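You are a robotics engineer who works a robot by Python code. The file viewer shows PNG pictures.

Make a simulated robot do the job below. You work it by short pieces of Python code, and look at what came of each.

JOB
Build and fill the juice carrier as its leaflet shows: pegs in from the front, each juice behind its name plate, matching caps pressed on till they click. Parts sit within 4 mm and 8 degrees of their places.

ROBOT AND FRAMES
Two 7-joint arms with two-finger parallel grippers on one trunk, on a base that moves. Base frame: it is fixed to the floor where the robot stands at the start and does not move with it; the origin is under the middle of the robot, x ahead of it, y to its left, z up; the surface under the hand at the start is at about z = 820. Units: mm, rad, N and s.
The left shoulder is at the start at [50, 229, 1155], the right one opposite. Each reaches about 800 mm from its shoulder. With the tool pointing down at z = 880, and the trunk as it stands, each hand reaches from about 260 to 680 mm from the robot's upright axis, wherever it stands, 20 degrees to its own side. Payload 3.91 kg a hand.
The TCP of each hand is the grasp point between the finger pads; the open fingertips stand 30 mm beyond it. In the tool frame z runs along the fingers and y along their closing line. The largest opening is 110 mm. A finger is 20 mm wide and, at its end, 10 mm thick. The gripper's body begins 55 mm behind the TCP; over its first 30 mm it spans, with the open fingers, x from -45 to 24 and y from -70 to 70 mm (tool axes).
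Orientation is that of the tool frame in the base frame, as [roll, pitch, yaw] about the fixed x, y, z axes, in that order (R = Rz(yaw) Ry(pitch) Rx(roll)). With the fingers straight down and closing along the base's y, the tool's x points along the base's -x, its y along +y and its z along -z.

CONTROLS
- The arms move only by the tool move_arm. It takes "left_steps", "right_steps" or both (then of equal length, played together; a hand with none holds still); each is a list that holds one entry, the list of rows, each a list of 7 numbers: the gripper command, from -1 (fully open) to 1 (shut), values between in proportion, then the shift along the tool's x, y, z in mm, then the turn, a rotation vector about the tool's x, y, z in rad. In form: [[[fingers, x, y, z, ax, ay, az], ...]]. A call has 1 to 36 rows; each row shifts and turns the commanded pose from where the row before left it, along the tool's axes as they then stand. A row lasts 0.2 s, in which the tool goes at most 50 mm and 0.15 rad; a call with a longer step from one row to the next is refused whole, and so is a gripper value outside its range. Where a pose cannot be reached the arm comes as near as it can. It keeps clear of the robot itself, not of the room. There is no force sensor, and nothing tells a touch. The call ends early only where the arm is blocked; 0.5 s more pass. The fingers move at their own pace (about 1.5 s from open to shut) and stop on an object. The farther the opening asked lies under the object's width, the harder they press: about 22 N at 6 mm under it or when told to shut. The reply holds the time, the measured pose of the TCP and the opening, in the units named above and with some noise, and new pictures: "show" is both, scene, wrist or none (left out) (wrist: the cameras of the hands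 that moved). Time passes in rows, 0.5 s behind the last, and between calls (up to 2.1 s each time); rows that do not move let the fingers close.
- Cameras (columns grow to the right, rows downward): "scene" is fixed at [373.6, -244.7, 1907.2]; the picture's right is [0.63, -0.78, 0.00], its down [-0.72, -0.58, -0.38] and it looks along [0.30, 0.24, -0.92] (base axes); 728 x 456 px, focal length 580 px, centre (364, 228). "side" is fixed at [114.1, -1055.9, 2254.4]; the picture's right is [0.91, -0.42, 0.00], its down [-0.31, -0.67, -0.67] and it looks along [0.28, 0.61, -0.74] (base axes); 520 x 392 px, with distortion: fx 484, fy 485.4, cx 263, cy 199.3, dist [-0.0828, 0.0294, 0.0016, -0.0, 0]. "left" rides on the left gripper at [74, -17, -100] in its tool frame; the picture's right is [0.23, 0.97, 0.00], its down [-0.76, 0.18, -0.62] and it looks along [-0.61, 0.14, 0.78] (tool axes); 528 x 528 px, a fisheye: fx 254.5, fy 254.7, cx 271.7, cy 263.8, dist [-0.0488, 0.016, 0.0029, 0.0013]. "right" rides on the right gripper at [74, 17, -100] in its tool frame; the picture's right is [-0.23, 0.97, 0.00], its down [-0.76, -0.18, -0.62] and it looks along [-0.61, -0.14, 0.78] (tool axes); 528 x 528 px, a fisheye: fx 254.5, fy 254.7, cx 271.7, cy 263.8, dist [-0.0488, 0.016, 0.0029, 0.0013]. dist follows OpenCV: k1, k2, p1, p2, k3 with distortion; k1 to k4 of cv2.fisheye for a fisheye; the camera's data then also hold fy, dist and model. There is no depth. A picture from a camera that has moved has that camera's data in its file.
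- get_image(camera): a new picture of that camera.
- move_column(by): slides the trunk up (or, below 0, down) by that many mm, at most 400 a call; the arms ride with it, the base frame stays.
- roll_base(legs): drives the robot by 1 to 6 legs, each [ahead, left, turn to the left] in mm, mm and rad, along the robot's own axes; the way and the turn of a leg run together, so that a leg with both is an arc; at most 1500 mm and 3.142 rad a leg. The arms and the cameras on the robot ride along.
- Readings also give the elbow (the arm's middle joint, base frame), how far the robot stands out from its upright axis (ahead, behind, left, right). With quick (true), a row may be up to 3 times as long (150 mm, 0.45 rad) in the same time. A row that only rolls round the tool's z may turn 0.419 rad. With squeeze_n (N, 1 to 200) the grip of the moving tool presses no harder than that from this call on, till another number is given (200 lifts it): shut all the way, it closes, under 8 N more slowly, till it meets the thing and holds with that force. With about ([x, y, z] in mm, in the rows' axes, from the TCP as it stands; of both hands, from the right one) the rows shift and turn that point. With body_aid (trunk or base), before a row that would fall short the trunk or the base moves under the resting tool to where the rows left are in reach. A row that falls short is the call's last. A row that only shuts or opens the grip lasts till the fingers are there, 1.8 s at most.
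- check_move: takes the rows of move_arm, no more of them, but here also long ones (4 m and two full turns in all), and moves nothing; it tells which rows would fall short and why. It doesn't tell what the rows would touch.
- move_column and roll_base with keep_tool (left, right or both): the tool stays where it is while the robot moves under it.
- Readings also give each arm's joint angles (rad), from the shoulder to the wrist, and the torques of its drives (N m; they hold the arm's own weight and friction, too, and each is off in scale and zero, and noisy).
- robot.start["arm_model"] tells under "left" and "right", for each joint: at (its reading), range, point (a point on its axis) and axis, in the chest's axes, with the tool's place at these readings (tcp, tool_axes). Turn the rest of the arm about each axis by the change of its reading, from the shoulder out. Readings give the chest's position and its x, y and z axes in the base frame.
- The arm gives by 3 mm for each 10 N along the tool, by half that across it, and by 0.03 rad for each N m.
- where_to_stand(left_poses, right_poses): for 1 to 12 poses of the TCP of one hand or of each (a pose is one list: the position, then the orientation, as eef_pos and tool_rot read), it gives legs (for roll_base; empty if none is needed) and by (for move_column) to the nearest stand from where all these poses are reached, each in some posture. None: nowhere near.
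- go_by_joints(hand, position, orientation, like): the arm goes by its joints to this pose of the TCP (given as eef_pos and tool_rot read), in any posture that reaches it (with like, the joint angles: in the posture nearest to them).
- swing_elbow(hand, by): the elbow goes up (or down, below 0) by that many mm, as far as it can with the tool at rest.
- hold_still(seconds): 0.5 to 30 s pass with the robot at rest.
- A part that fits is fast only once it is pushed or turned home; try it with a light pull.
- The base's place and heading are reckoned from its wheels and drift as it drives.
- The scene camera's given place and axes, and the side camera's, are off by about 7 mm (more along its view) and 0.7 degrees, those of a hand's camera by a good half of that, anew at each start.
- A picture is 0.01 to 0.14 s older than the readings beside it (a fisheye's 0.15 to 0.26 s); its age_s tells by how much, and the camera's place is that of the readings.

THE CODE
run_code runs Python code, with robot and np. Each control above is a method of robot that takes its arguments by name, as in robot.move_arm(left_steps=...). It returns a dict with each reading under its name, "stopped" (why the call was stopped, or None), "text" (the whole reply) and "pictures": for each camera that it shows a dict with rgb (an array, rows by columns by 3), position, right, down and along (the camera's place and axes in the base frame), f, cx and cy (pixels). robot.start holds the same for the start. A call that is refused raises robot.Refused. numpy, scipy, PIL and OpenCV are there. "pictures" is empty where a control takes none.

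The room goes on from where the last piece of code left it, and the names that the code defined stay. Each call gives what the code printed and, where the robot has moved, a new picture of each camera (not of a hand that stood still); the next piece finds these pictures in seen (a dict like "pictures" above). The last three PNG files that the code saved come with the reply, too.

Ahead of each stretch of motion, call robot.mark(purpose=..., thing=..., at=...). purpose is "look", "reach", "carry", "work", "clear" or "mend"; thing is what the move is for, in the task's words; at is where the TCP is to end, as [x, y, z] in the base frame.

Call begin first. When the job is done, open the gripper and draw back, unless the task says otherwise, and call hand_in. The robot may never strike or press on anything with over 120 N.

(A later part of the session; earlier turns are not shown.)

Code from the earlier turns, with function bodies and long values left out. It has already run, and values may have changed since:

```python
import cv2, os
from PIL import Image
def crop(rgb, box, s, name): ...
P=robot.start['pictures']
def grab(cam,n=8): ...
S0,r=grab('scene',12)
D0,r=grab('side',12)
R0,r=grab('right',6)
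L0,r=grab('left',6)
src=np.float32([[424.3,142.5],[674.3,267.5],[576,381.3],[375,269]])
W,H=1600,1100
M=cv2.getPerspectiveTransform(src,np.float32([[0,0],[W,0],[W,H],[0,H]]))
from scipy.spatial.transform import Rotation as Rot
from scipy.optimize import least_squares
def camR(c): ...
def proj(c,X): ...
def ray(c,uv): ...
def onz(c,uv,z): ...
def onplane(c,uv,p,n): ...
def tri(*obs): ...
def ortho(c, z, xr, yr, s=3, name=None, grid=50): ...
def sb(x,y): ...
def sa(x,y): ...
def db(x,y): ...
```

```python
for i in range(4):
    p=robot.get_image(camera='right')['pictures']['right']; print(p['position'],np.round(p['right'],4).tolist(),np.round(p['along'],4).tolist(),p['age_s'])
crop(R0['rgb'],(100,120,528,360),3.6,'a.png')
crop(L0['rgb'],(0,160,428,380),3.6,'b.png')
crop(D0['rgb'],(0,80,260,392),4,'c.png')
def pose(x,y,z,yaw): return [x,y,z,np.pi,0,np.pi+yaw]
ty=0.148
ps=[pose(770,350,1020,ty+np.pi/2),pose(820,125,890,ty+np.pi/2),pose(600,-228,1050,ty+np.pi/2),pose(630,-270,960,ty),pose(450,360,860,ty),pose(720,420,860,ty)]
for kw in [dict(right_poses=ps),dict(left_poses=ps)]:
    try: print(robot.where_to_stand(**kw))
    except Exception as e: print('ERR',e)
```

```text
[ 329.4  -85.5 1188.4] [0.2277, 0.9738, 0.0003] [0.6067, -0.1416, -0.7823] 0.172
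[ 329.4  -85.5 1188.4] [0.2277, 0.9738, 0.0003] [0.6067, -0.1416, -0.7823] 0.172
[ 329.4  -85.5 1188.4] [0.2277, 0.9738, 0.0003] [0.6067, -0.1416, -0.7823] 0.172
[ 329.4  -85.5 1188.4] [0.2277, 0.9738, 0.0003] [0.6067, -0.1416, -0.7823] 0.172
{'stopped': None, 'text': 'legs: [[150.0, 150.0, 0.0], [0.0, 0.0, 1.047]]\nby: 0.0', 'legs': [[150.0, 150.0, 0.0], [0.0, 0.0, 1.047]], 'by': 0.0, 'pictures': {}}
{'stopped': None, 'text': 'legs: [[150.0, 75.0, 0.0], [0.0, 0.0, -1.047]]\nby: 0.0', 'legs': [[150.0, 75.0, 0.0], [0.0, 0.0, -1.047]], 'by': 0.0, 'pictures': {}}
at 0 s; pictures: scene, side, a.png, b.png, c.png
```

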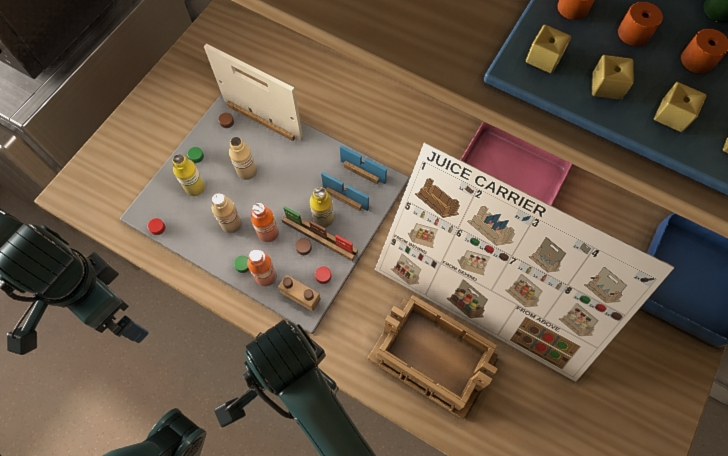

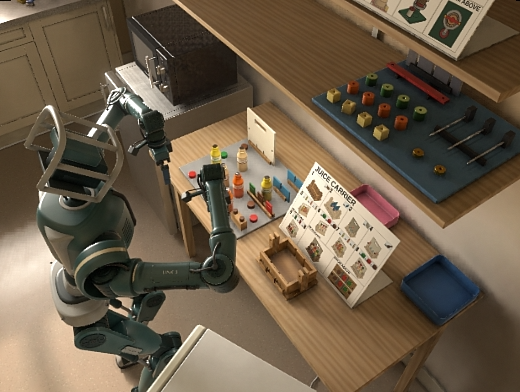

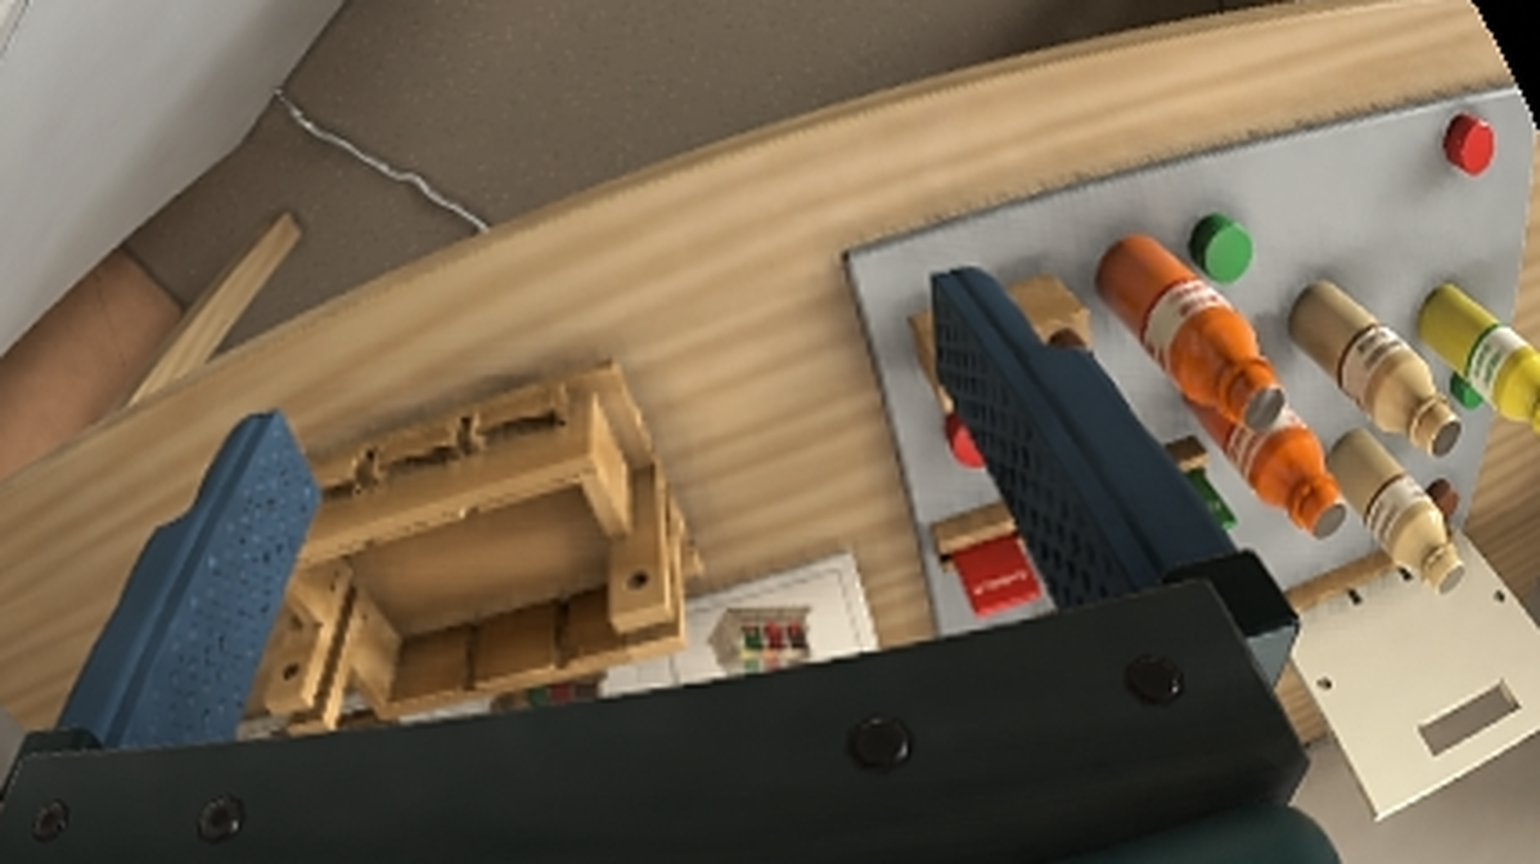

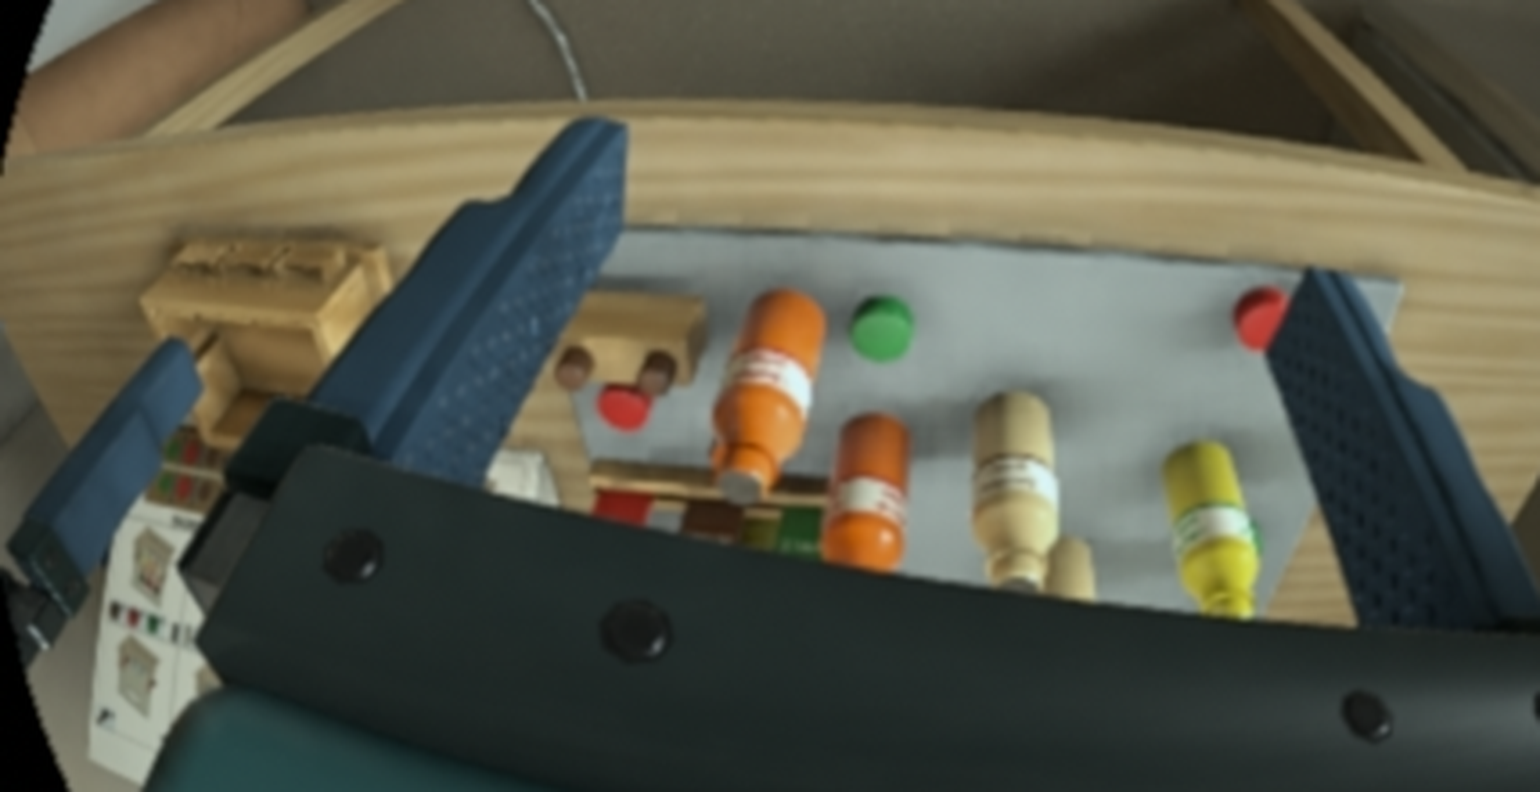

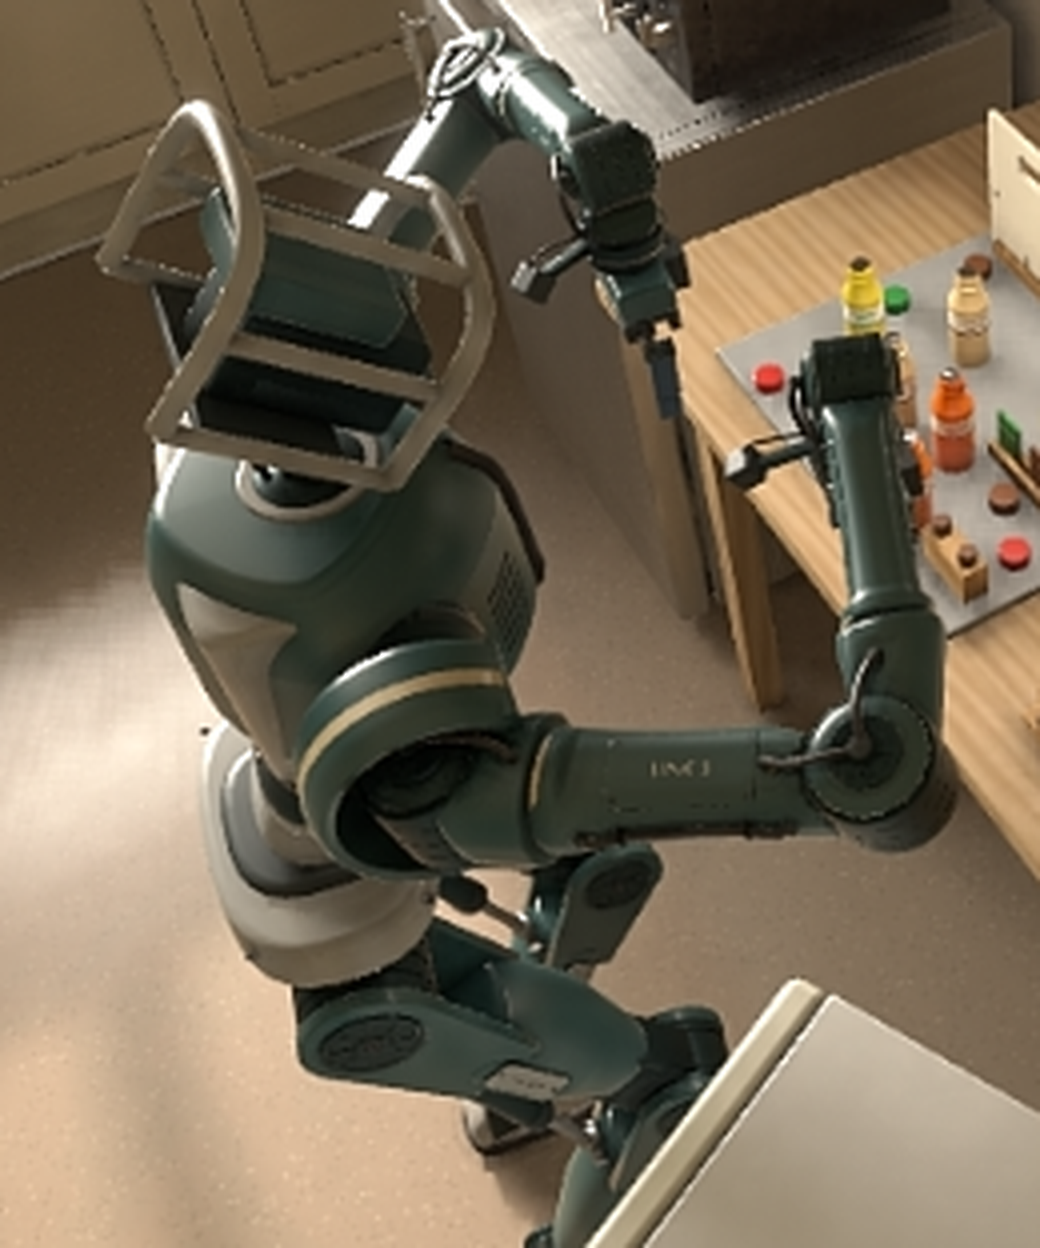

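```python
def ra(x,y): return (100+x/3.6-0.5,120+y/3.6-0.5)
def lb(x,y): return (0+x/3.6-0.5,160+y/3.6-0.5)
def adj(c,p):
    d=dict(c); R=Rot.from_rotvec(p[3:6]).as_matrix(); Q=camR(c)@R.T
    d['position']=c['position']+p[:3]; d['right'],d['down'],d['along']=Q; return d
obs={
'boardTL':dict(S=sb(381,62),D=db(468,106)),
'boardTR':dict(S=sb(733,238),D=db(629,262),R=ra(1377,818)),
'bholeL':dict(S=sb(443,206),D=db(475,231),R=ra(1499,596)),
'bholeR':dict(S=sb(728,353),D=db(612,365),R=ra(1325,683)),
'matFL':dict(S=sb(42,752),D=db(54,466),L=lb(1402,284)),
'matFR':dict(S=sb(808,1211),R=ra(846,254)),
'redcap':dict(S=sb(185,782),D=db(132,502),R=ra(1474,146),L=lb(1266,323)),
'greencap':dict(S=sb(528,931),R=ra(1227,252),L=lb(882,335)),
'redcap2':dict(S=sb(853,976),D=db(503,765),L=lb(623,410)),
'peg2':dict(S=sb(794,1056),D=db(431,769),L=lb(572,373)),
'peg1':dict(S=sb(710,1007),D=db(393,724),L=lb(654,378)),
'yeltop':dict(S=sb(274,517),D=db(270,334)),
'yel2top':dict(S=sb(838,649),D=db(582,522)),
'or1top':dict(S=sb(586,903),R=ra(1264,408),L=lb(740,487)),
'or2top':dict(S=sb(593,713),D=db(402,501),R=ra(1329,519)),
'be1top':dict(S=sb(433,675),R=ra(1446,438)),
'be2top':dict(S=sb(503,446),D=db(431,347),R=ra(1452,577)),
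'leafTL':dict(S=sa(257,50),D=db(874,430)),
'leafTR':dict(S=sa(1257,550),D=db(1384,907)),
'leafBR':dict(S=sa(864,1005),D=db(1094,1310)),
'leafBL':dict(S=sa(59,556),D=db(652,820),R=ra(851,552),L=lb(543,452)),
'crFRb':dict(S=sa(414,1150),D=db(706,1257)),
'crFLb':dict(S=sa(31,912),R=ra(612,363)),
'postL':dict(S=sa(120,780),R=ra(637,580)),
'postR':dict(S=sa(482,1003),R=ra(291,670)),
'shelfmat':dict(S=(484,78),D=db(853,55)),
}
cams=dict(S=S0,D=D0,R=R0,L=L0); ck=list(cams); names=list(obs)
X0=np.array([tri(*[(cams[k],uv) for k,uv in obs[n].items()])[0] for n in names])
def res(p):
    r=[]; cs={k:adj(cams[k],p[6*i:6*i+6]) for i,k in enumerate(ck)}
    X=p[24:].reshape(-1,3)
    for n,x in zip(names,X):
        for k,uv in obs[n].items(): r+=list((proj(cs[k],x)-uv)/0.5)
    for i,k in enumerate(ck):
        s=(5,0.008) if k in 'SD' else (2.5,0.0045)
        r+=list(p[6*i:6*i+3]/s[0])+list(p[6*i+3:6*i+6]/s[1])
    return np.array(r)
o=least_squares(res,np.r_[np.zeros(24),X0.ravel()],loss='soft_l1',x_scale='jac')
print(o.cost); 
for i,k in enumerate(ck): print(k,o.x[6*i:6*i+3],np.degrees(o.x[6*i+3:6*i+6]))
C0={k:adj(cams[k],o.x[6*i:6*i+6]) for i,k in enumerate(ck)}
for n,x in zip(names,o.x[24:].reshape(-1,3)): print(n,x,{k:np.round(proj(C0[k],x)-uv,1).tolist() for k,uv in obs[n].items()})
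```

```text
9.303477271491182
S [ 0.37  0.75 -2.72] [-0.06  0.07  0.28]
D [-0.65 -0.44  1.5 ] [-0.29 -0.04 -0.4 ]
R [-0.21 -0.    1.88] [0.23 0.03 0.04]
L [ 0.28 -0.08 -1.47] [ 0.03 -0.01  0.01]
boardTL [ 758.54  463.   1011.13] {'S': [0.1, -0.1], 'D': [-0.2, 0.1]}
boardTR [ 789.25  265.51 1010.99] {'S': [-0.3, 0.1], 'D': [0.2, -0.4], 'R': [-0.3, 0.0]}
bholeL [758.07 453.76 907.15] {'S': [0.3, 0.0], 'D': [-0.1, -0.2], 'R': [0.2, -0.2]}
bholeR [784.34 279.13 908.23] {'S': [0.1, 0.0], 'D': [0.0, 0.0], 'R': [0.2, -0.0]}
matFL [422.06 434.86 823.34] {'S': [-0.1, 0.0], 'D': [0.2, 0.1], 'L': [0.0, 0.1]}
matFR [491.34 -21.1  825.16] {'S': [-0.0, -0.0], 'R': [-0.1, 0.0]}
redcap [455.24 356.22 842.38] {'S': [-0.2, -0.1], 'D': [0.2, 0.4], 'R': [0.1, -0.1], 'L': [-0.1, 0.0]}
greencap [505.85 168.27 845.49] {'S': [0.0, 0.2], 'R': [0.0, 0.2], 'L': [0.1, -0.0]}
redcap2 [588.04  32.22 846.85] {'S': [0.1, -0.2], 'D': [-0.2, -0.2], 'L': [-0.1, -0.3]}
peg2 [534.13  18.   884.7 ] {'S': [0.0, 0.1], 'D': [-0.0, -0.1], 'L': [0.0, 0.0]}
peg1 [526.97  62.4  884.91] {'S': [0.2, 0.4], 'D': [-0.1, -0.2], 'L': [0.2, 0.2]}
yeltop [564.82 358.09 955.69] {'S': [0.1, -0.0], 'D': [-0.2, 0.0]}
yel2top [680.68 112.2  950.95] {'S': [0.1, -0.1], 'D': [-0.2, 0.1]}
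or1top [517.95 117.91 951.44] {'S': [-0.6, -0.4], 'R': [-0.2, 0.2], 'L': [-0.2, -0.2]}
or2top [586.61 176.83 950.4 ] {'S': [0.1, 0.1], 'D': [0.4, 0.2], 'R': [0.3, -0.1]}
be1top [554.46 245.85 951.08] {'S': [0.1, -0.0], 'R': [0.1, -0.0]}
be2top [661.61 307.05 947.79] {'S': [-0.2, -0.0], 'D': [0.0, 0.2], 'R': [-0.1, 0.1]}
leafTL [ 813.02  -10.85 1084.46] {'S': [-0.1, 0.1], 'D': [0.3, -0.2]}
leafTR [ 877.13 -427.69 1084.35] {'S': [-0.1, 0.2], 'D': [0.4, -0.3]}
leafBR [ 727.93 -450.85  825.62] {'S': [0.2, -0.2], 'D': [-0.5, 0.2]}
leafBL [663.28 -33.55 823.97] {'S': [-0.1, 0.2], 'D': [0.2, 0.1], 'R': [0.1, -0.1], 'L': [0.1, 0.3]}
crFRb [ 547.38 -329.13  827.29] {'S': [0.2, -0.1], 'D': [-0.6, 0.1]}
crFLb [ 520.34 -132.17  830.32] {'S': [-0.0, -0.0], 'R': [-0.0, -0.0]}
postL [ 577.5  -134.91  911.65] {'S': [0.0, 0.1], 'R': [0.0, 0.0]}
postR [ 599.72 -310.25  909.93] {'S': [-0.0, -0.1], 'R': [-0.1, -0.1]}
shelfmat [ 705.57 -118.39 1455.14] {'S': [0.0, -0.0], 'D': [-0.0, 0.0]}
at 0 s; pictures: none, as the robot has not moved
```

```python
S,D,Rr,Ll=[C0[k] for k in 'SDRL']
crop(S0['rgb'],(355,280,510,430),9,'a.png')
crop(R0['rgb'],(160,205,310,335),10,'b.png')
crop(D0['rgb'],(245,220,335,310),14,'c.png')
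for uv in [(233,0),(400,77),(728,236)]: print('shelf S',[onz(S,uv,z) for z in (1430,1450)])
for uv in [(180,5),(440,230)]: print('shelf D',[onz(D,uv,z) for z in (1430,1450)])
print('table edge',[onz(S,uv,822) for uv in [(35,200),(250,335),(445,455)]])
print('knee R',tri((Rr,(233,58)),(Ll,(176,68))),'knee L',tri((Rr,(338,42)),(Ll,(273,80))))
print('microwave',onz(D,(236,53),1250),onz(D,(170,105),950),onz(S,(22,160),900))
print('washer', tri((Rr,(218,92)),(Ll,(175,88))),tri((Rr,(60,85)),(D,(200,327))))
```

```text
shelf S [array([ 638.72,  150.47, 1430.  ]), array([ 627.56,  133.84, 1450.  ])]
shelf S [array([ 672.5 ,  -46.26, 1430.  ]), array([ 659.92,  -54.59, 1450.  ])]
shelf S [array([ 721.31, -373.58, 1430.  ]), array([ 706.67, -368.11, 1450.  ])]
shelf D [array([ 567.81,  627.96, 1430.  ]), array([ 556.81,  587.18, 1450.  ])]
shelf D [array([ 748.71, -627.22, 1430.  ]), array([ 733.32, -637.61, 1450.  ])]
table edge [array([338.09, 600.81, 822.  ]), array([414.83,  65.36, 822.  ]), array([ 476.71, -341.87,  822.  ])]
knee R (array([ 180.89, -159.93,  407.53]), [[0.4, 0.5], [-0.2, -0.5]]) knee L (array([185.29, 146.05, 414.23]), [[-0.0, -0.0], [0.0, 0.0]])
microwave [ 735.41  507.92 1250.  ] [485.5  699.85 950.  ] [379.89 629.07 900.  ]
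washer (array([ 252.61, -298.7 ,   24.  ]), [[1.1, 1.1], [-0.5, -1.3]]) (array([ 219.18, -337.95,  912.12]), [[1.6, 15.4], [-7.3, -0.0]])
at 0 s; pictures: a.png, b.png, c.png
```

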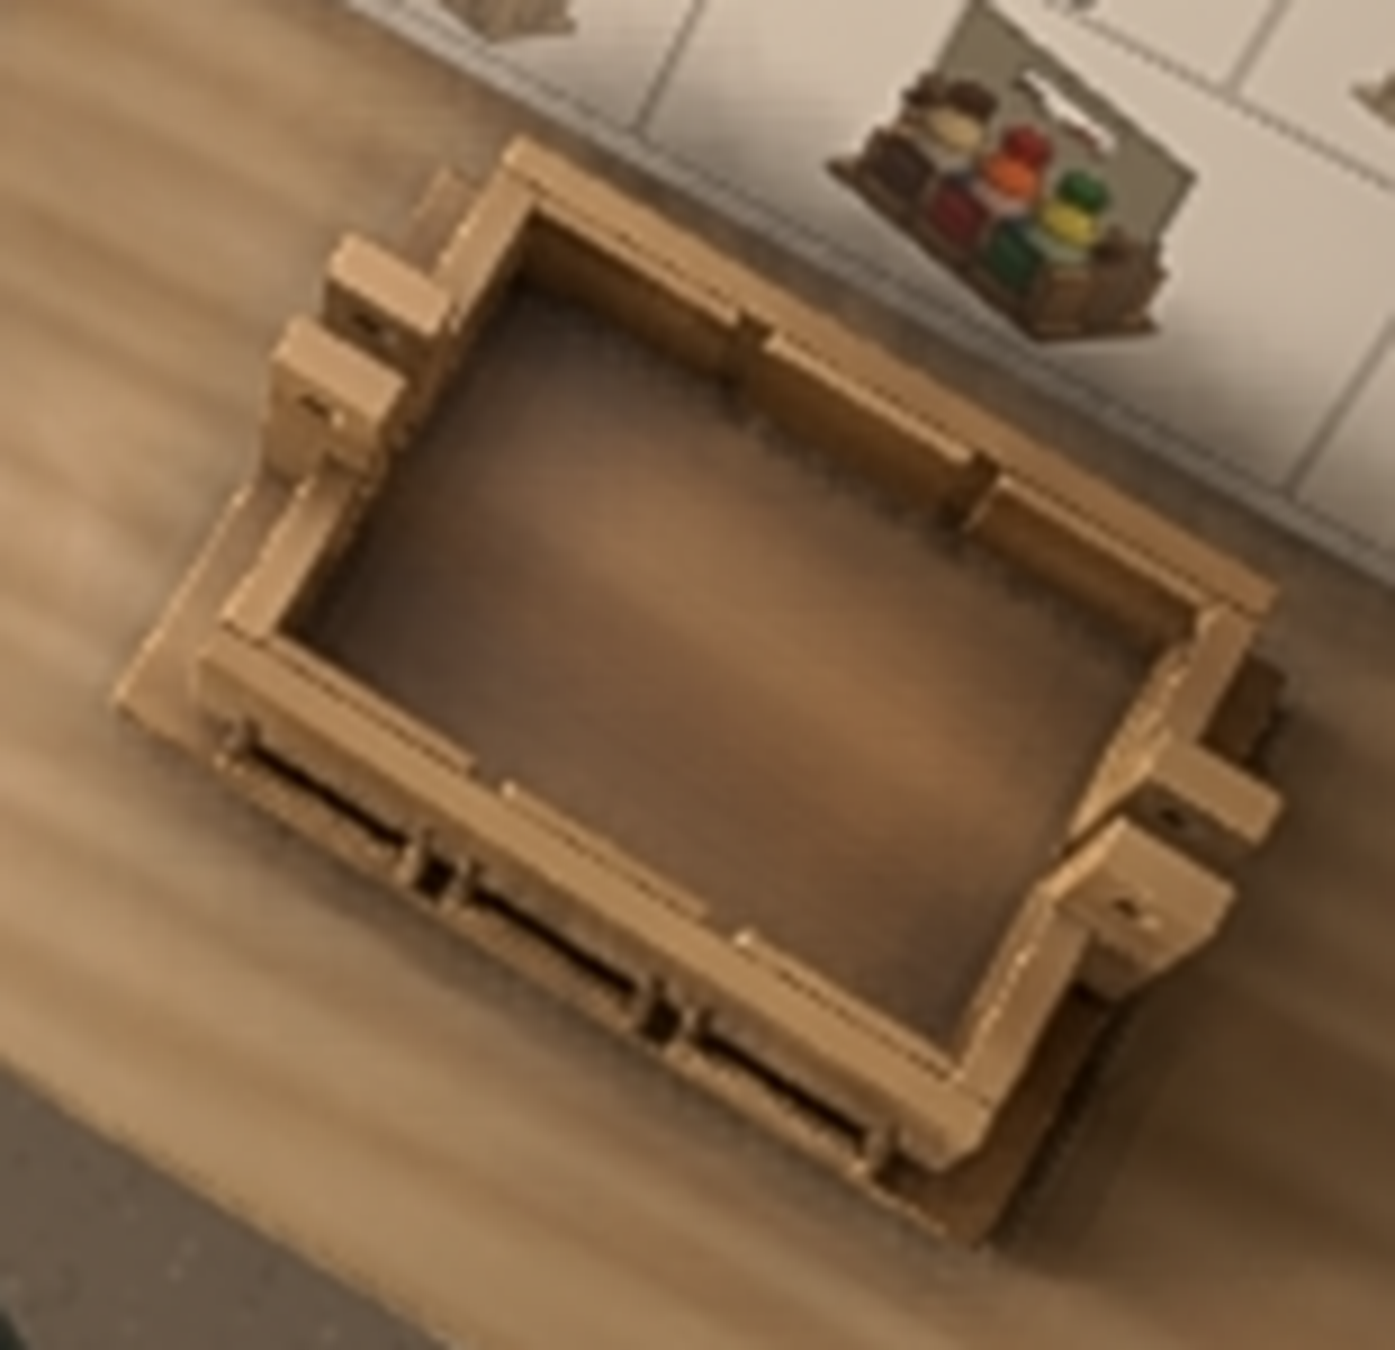

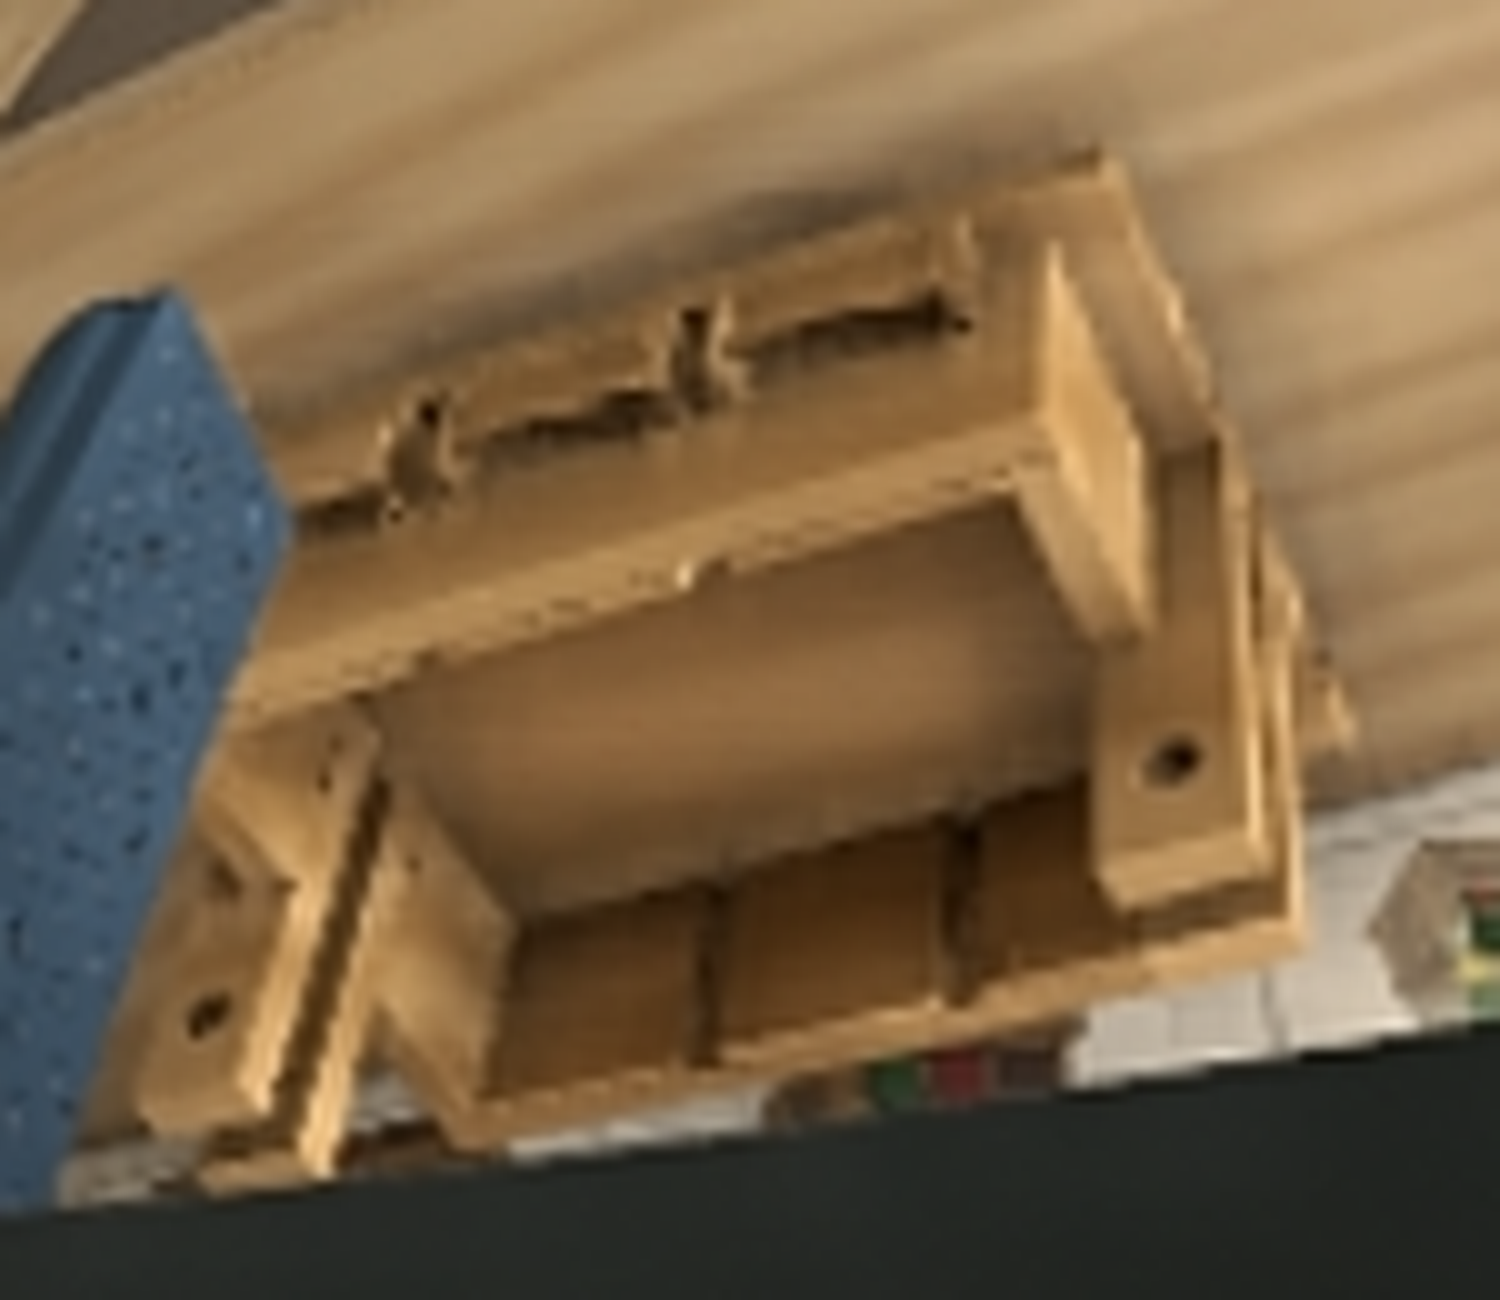

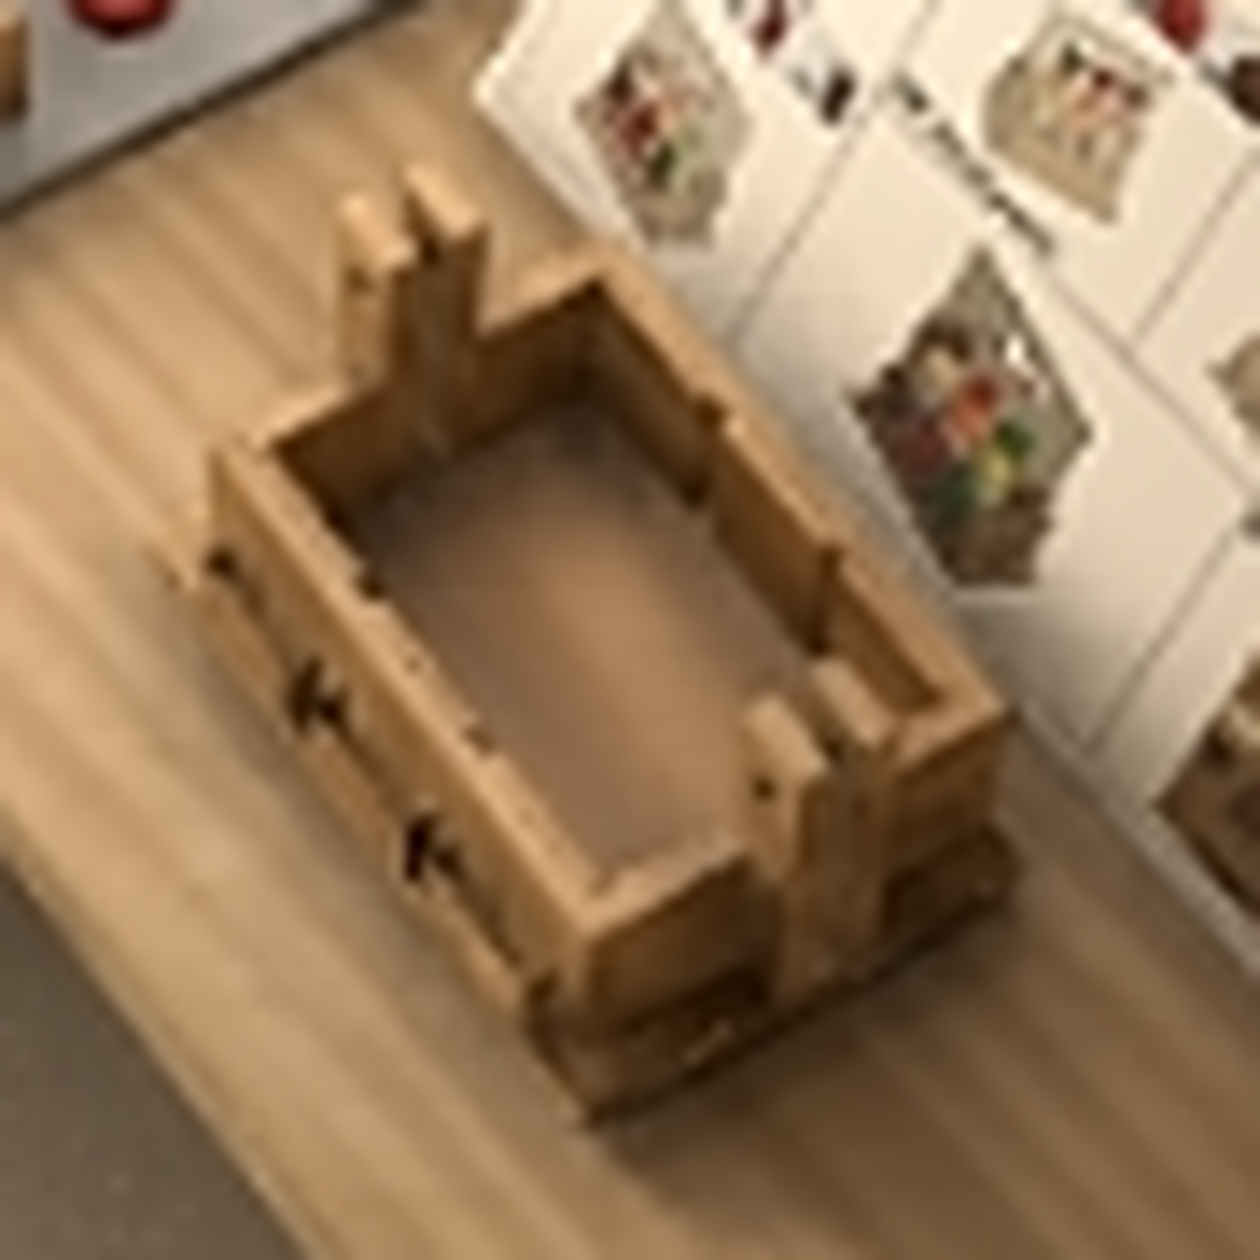

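```python
AM=robot.start['arm_model']
def rotv(a,t):
    return Rot.from_rotvec(np.asarray(a)/np.linalg.norm(a)*t).as_matrix()
def skew(a): return np.array([[0,-a[2],a[1]],[a[2],0,-a[0]],[-a[1],a[0],0]])
class Arm:
    def __init__(s,side):
        m=AM[side]; s.q0=np.array(m['at']); s.rng=np.array(m['range']); s.pt=np.array(m['point']); s.ax=np.array(m['axis']); s.ax/=np.linalg.norm(s.ax,axis=1)[:,None]
        s.tcp=np.array(m['tcp']); s.R0=np.array(m['tool_axes']).T; s.K=[skew(a) for a in s.ax]
    def fk(s,q):
        R=np.eye(3); t=np.zeros(3); P=[];A=[]
        for i in range(7):
            P.append(R@s.pt[i]+t); A.append(R@s.ax[i])
            d=q[i]-s.q0[i]; K=s.K[i]; Ri=np.eye(3)+np.sin(d)*K+(1-np.cos(d))*K@K
            t=t+R@(s.pt[i]-Ri@s.pt[i]); R=R@Ri
        return R@s.tcp+t,R@s.R0,np.array(P),np.array(A)
    def ik(s,p,R,q,it=60,m=0.05):
        q=np.array(q,float); lo=s.rng[:,0]+m; hi=s.rng[:,1]-m; mid=(lo+hi)/2; hw=(hi-lo)/2
        for k in range(it):
            x,Rq,P,A=s.fk(q); e=np.r_[(p-x)/300,Rot.from_matrix(R@Rq.T).as_rotvec()]
            J=np.vstack([np.cross(A,x-P).T/300,A.T])
            Jp=J.T@np.linalg.inv(J@J.T+1e-3*np.eye(6)); g=-((q-mid)/hw)**7*0.3*(k<it-10)
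            dq=Jp@e+(np.eye(7)-Jp@J)@g; dq*=min(1,0.4/max(1e-9,np.abs(dq).max())); q=np.clip(q+dq,lo,hi)
        x,Rq,P,A=s.fk(q)
        return q,np.linalg.norm(p-x)+300*Rot.from_matrix(R@Rq.T).magnitude(),P
RA=Arm('right'); LA=Arm('left')
def Rz(a): return rotv([0,0,1],a)
def Rx(a): return rotv([1,0,0],a)
def Ry(a): return rotv([0,1,0],a)
RD=np.diag([-1.,1,-1])
def TR(phi,tilt=0,roll=0):
    # tool down, yaw phi (camera behind); tilt>0: fingers point away from the camera side; roll about tool z
    return Rz(phi)@Ry(-tilt)@RD@Rz(roll)
psi=0.14; H=np.pi/2
U=np.array([np.cos(psi),np.sin(psi),0]); V=np.array([-np.sin(psi),np.cos(psi),0]); Z=np.array([0,0,1.])
CC=np.array([605,-220,0.])
T={
'div1+':([742,108,890],TR(psi+H)),'div2+':([815,120,890],TR(psi+H)),
'div1-':([742,108,890],TR(psi-H)),'div2-':([815,120,890],TR(psi-H)),
'divput':(CC-27*V+890*Z,TR(psi)),
'board+':([774,364,1010],TR(psi+H)),'boardup+':([774,364,1050],TR(psi+H)),'boardput+':(CC+1125*Z,TR(psi+H)),
'board-':([774,364,1010],TR(psi-H)),'boardput-':(CC+1125*Z,TR(psi-H)),
'capbr':([715,408,857],TR(psi)),'capg':([615,412,857],TR(psi)),'capr':([455,356,857],TR(psi)),
'bot':(CC+27*U-53*V+1030*Z,TR(psi)),'botr180':(CC+27*U-53*V+970*Z,TR(psi+np.pi)),
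'pegpick':([534,18,890],TR(psi,0.7)),
'pegL':(CC-45*U+88*V+911*Z,TR(psi,0.87,np.pi)),'pegR':(CC-45*U-88*V+911*Z,TR(psi,0.87,np.pi)),
'plate+':(CC-70*U+53*V+890*Z,TR(psi+H)),'plate0':(CC-70*U+53*V+890*Z,TR(psi)),
}
def test(b,h,cz,T=T,q0=None,verbose=True):
    out=[]
    for n,(p,R) in T.items():
        pc=Rz(-h)@(np.array(p,float)-[b[0],b[1],cz]); Rc=Rz(-h)@R
        best=None
        for q7 in (-1.8,1.3):
            qq=RA.q0.copy(); qq[6]=q7
            q,e,P=RA.ik(pc,Rc,qq,40)
            if best is None or e<best[1]-1: best=(q,e,P)
        q,e,P=best
        if verbose: print('%-10s'%n,q,'err %.0f'%e,'reach %.0f'%np.linalg.norm(P[5]-P[1]),'elbow',Rz(h)@P[3]+[b[0],b[1],cz])
test((170,200),0.6,1155)
```

```text
div1+      [ 1.37  1.3  -1.57  1.78 -1.67  1.39  2.53] err 0 reach 414 elbow [ 589.65 -145.34 1134.61]
div2+      [ 1.43  1.13 -1.61  1.43 -1.61  1.4   2.34] err 0 reach 487 elbow [ 617.25 -100.28 1132.47]
div1-      [ 1.39  1.3  -1.59  1.78 -1.66  1.39 -0.61] err 0 reach 414 elbow [ 589.82 -145.25 1135.86]
div2-      [ 1.43  1.13 -1.61  1.43 -1.61  1.4  -0.8 ] err 0 reach 487 elbow [ 617.3  -100.27 1132.94]
divput     [ 1.35  2.28 -1.76  1.85 -1.53  1.19 -2.95] err 53 reach 399 elbow [ 330.6  -269.12 1191.71]
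board+     [ 1.79  0.47 -1.84  1.08 -1.32  1.52  2.61] err 0 reach 543 elbow [ 641.04   94.62 1211.35]
boardup+   [ 1.88  0.45 -1.88  1.05 -1.24  1.56  2.58] err 0 reach 548 elbow [ 634.67   97.65 1236.37]
boardput+  [ 1.06  2.42 -0.98  1.83 -1.15  1.69  1.58] err 0 reach 403 elbow [ 308.58 -246.71 1272.21]
board-     [ 1.75  0.48 -1.77  1.08 -1.37  1.55 -0.53] err 0 reach 543 elbow [ 642.71   93.49 1202.91]
boardput-  [ 1.07  2.41 -0.98  1.83 -1.15  1.69 -1.56] err 0 reach 403 elbow [ 308.83 -247.19 1271.1 ]
capbr      [ 1.42  0.38 -1.68  1.13 -1.63  1.37 -1.92] err 0 reach 537 elbow [ 635.67  124.7  1108.79]
capg       [ 1.43  0.4  -1.72  1.49 -1.68  1.36 -1.57] err 0 reach 475 elbow [ 637.67  119.41 1112.27]
capr       [ 1.44  0.38 -1.82  2.04 -1.81  1.37 -0.98] err 0 reach 354 elbow [ 636.09  125.   1112.16]
bot        [ 1.47  2.23 -1.35  1.7  -1.49  1.71 -2.95] err 77 reach 434 elbow [ 341.73 -270.72 1176.33]
botr180    [ 1.42  2.25 -1.52  1.72 -1.49  1.49 -0.07] err 0 reach 429 elbow [ 339.31 -270.18 1183.14]
pegpick    [ 0.2   2.47 -1.96  2.46 -2.81  1.64 -0.53] err 989 reach 241 elbow [ 413.11 -161.14 1381.08]
pegL       [ 1.36  2.52 -2.23  2.46 -2.69  0.16  0.71] err 208 reach 241 elbow [ 253.05 -256.33 1193.84]
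pegR       [ 1.24  2.52 -2.1   1.85  0.05  0.36 -1.8 ] err 104 reach 399 elbow [ 259.94 -252.98 1223.08]
plate+     [ 0.88  2.42 -1.71  2.26 -1.53  0.78  1.82] err 0 reach 296 elbow [ 324.18 -239.16 1291.94]
plate0     [ 0.86  2.41 -1.71  2.26 -1.52  0.77 -2.89] err 0 reach 296 elbow [ 327.22 -237.72 1295.15]
at 0 s; pictures: none, as the robot has not moved
```

```python
import time
# closed-form sweep of the elbow circle (shoulder and wrist axes each meet in a point)
class An:
    def __init__(s,A):
        s.A=A; x,R,P,Ax=A.fk(A.q0); s.S=P[1]; s.W0=P[5]; s.lt=R.T@(x-P[5])
        s.q4=np.linspace(A.rng[3,0],A.rng[3,1],400)
        s.w=np.array([A.pt[3]+rotv(A.ax[3],q-A.q0[3])@(s.W0-A.pt[3])-s.S for q in s.q4]); s.d=np.linalg.norm(s.w,axis=1)
        s.i0=np.argmax(s.d)
    def dec(s,R,a,q0):
        # R = rot(a0,t0) rot(a1,t1) rot(a2,t2), a0 and a2 square to a1; both branches
        e2=a[1]; e3=a[0]-e2*(a[0]@e2); e3/=np.linalg.norm(e3); e1=np.cross(e2,e3); B=np.array([e1,e2,e3]).T
        c=B.T@a[2]; off=np.arctan2(c[0],c[2])
        M=B.T@R@B@Ry(off)
        t1=np.arccos(np.clip(M[:,2,2],-1,1)); t0=np.arctan2(M[:,1,2],M[:,0,2]); t2=np.arctan2(M[:,2,1],-M[:,2,0])
        o=np.stack([np.stack([t0,t1-off,t2],1),np.stack([t0+np.pi,-t1-off,t2+np.pi],1)])+q0
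        return (o+np.pi)%(2*np.pi)-np.pi
    def all(s,p,R,n=90):
        A=s.A; w=p-R@s.lt-s.S; d=np.linalg.norm(w)
        if d>s.d.max()-0.5 or d<s.d[-1]: return np.zeros((0,7)),np.zeros((0,3))
        q4=np.interp(-d,-s.d[s.i0:],s.q4[s.i0:]); R4=rotv(A.ax[3],q4-A.q0[3]); w0=A.pt[3]+R4@(s.W0-A.pt[3])-s.S
        a=np.cross(w0,w); Ra=rotv(a,np.arctan2(np.linalg.norm(a),w0@w))
        Rs=Rot.from_rotvec(np.linspace(0,2*np.pi,n,endpoint=False)[:,None]*w/d).as_matrix()@Ra
        qs=s.dec(Rs,A.ax[:3],A.q0[:3]); Rw=(Rs@R4).transpose(0,2,1)@R@A.R0.T; qw=s.dec(Rw,A.ax[4:],A.q0[4:])
        el=Rs@(A.pt[3]-s.S)+s.S
        Q=np.concatenate([np.c_[qs[i],np.full(n,q4),qw[j]] for i in (0,1) for j in (0,1)]); return Q,np.tile(el,(4,1))
AN=An(RA)
def margin(Q): return np.minimum(Q-RA.rng[:,0],RA.rng[:,1]-Q).min(1)
Q,E=AN.all(RA.tcp,RA.R0); i=np.argmin(np.abs(Q-RA.q0).sum(1)); print(Q[i],RA.fk(Q[i])[0],AN.d.max(),AN.d[-1])
def best(p,R,b,h,cz,br=True):
    pc=Rz(-h)@(np.array(p,float)-[b[0],b[1],cz]); Q,E=AN.all(pc,Rz(-h)@R)
    if len(Q)==0: return -1,None,None
    m=margin(Q); ok=(E[:,1]<-120)|(E[:,0]>250)
    if br: ok&=(Q[:,5]>0)&(Q[:,2]<0.6)
    m=np.where(ok,m,-1); i=np.argmax(m); return m[i],Q[i],Rz(h)@E[i]+[b[0],b[1],cz]
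keys=['div1+','div2+','div1-','div2-','divput','board+','boardput+','board-','boardput-','capbr','capg','capr','bot','botr180','pegpick','pegL','pegR','plate+','plate0']
out=[]
for bx in (140,170,200,230):
  for by in (100,150,200,250,300):
    for h in (0,0.14,0.3,0.45,0.6):
      for cz in (1155,1260):
        m=[best(*T[k],(bx,by),h,cz)[0] for k in keys]
        out.append((np.sum(np.minimum(m,0.3)),bx,by,h,cz,m))
out.sort(key=lambda t:-t[0]); print(keys)
for o_ in out[:14]: print(o_[1:5],np.array(o_[5]))
```

```text
[ 1.78  0.58 -1.42  1.87 -1.32  1.77 -1.82] [ 403.1 -103.5  -66.8] 611.3742492262076 226.7031135720313
['div1+', 'div2+', 'div1-', 'div2-', 'divput', 'board+', 'boardput+', 'board-', 'boardput-', 'capbr', 'capg', 'capr', 'bot', 'botr180', 'pegpick', 'pegL', 'pegR', 'plate+', 'plate0']
(170, 300, 0.3, 1260) [0.77 0.81 0.84 0.81 0.4  0.6  0.57 0.65 0.57 0.52 0.64 0.57 0.47 0.86 0.17 0.31 0.5  0.7  0.44]
(140, 300, 0.3, 1260) [0.82 0.65 0.82 0.65 0.33 0.57 0.6  0.57 0.6  0.42 0.61 0.63 0.47 0.82 0.17 0.34 0.59 0.78 0.43]
(200, 300, 0.14, 1260) [0.75 0.81 0.79 0.81 0.29 0.44 0.62 0.44 0.62 0.29 0.44 0.59 0.39 0.75 0.16 0.47 0.59 0.66 0.31]
(230, 300, 0.14, 1260) [0.69 0.8  0.81 0.8  0.31 0.49 0.59 0.52 0.59 0.37 0.46 0.56 0.39 0.87 0.11 0.4  0.53 0.59 0.32]
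(140, 250, 0.45, 1260) [0.72 0.81 0.84 0.81 0.49 0.62 0.49 0.64 0.49 0.52 0.67 0.66 0.42 0.74 0.1  0.34 0.33 0.62 0.45]
(200, 300, 0.3, 1260) [0.71 0.81 0.82 0.81 0.48 0.49 0.52 0.66 0.52 0.58 0.65 0.52 0.44 0.79 0.13 0.26 0.42 0.63 0.44]
(200, 250, 0.3, 1260) [0.62 0.8  0.81 0.8  0.41 0.51 0.52 0.56 0.52 0.38 0.49 0.59 0.33 0.77 0.08 0.34 0.31 0.49 0.4 ]
(140, 300, 0.45, 1260) [0.81 0.83 0.85 0.83 0.58 0.6  0.49 0.67 0.49 0.73 0.79 0.51 0.52 0.77 0.2  0.18 0.5  0.64 0.55]
(170, 250, 0.45, 1260) [0.66 0.84 0.82 0.84 0.57 0.5  0.43 0.67 0.43 0.6  0.68 0.61 0.39 0.65 0.1  0.29 0.29 0.54 0.48]
(140, 200, 0.6, 1260) [0.63 0.82 0.87 0.84 0.59 0.53 0.33 0.64 0.33 0.61 0.73 0.7  0.34 0.54 0.08 0.3  0.25 0.48 0.48]
(170, 250, 0.3, 1260) [0.7  0.81 0.81 0.81 0.32 0.47 0.56 0.47 0.56 0.28 0.47 0.61 0.34 0.86 0.05 0.37 0.36 0.56 0.33]
(230, 250, 0.3, 1260) [0.57 0.71 0.8  0.82 0.48 0.4  0.46 0.61 0.46 0.44 0.49 0.54 0.33 0.68 0.04 0.31 0.27 0.42 0.42]
(230, 300, 0.3, 1260) [0.64 0.79 0.83 0.83 0.59 0.39 0.45 0.69 0.45 0.62 0.65 0.47 0.42 0.7  0.09 0.21 0.36 0.56 0.48]
(170, 300, 0.45, 1260) [0.74 0.85 0.88 0.85 0.67 0.49 0.42 0.66 0.42 0.78 0.79 0.46 0.49 0.68 0.16 0.13 0.44 0.59 0.54]
at 0 s; pictures: none, as the robot has not moved
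```

```python
crop(S0['rgb'],(0,0,260,260),5,'a.png')
crop(D0['rgb'],(90,0,290,200),6,'b.png')
print('mw corner',tri((S,(30,76)),(D,(175,104))))
c=tri((S,(30,76)),(D,(175,104)))[0]
for uv in [(172,55),(236,52),(128,14),(135,62)]:
    print(uv,[onz(D,uv,z) for z in (c[2],c[2]+280)])
print('cab',[onz(S,uv,c[2]-10) for uv in [(0,140),(150,0)]],[onz(D,uv,c[2]-10) for uv in [(165,121),(252,86),(106,72)]])
```

```text
mw corner (array([523.51, 788.36, 885.36]), [[2.7, -0.3], [-1.1, -0.3]])
(172, 55) [array([ 646.38, 1203.39,  885.36]), array([ 537.5 ,  741.73, 1165.36])]
(236, 52) [array([ 964.8 , 1084.25,  885.36]), array([ 790.87,  646.93, 1165.36])]
(128, 14) [array([ 548.31, 1766.74,  885.36]), array([ 459.47, 1189.99, 1165.36])]
(135, 62) [array([ 450.36, 1223.22,  885.36]), array([ 381.53,  757.51, 1165.36])]
cab [array([380.99, 722.77, 875.36]), array([828.16, 758.53, 875.36])] [array([449.78, 695.19, 875.36]), array([919.01, 775.34, 875.36]), array([ 292.79, 1213.91,  875.36])]
at 0 s; pictures: a.png, b.png
```

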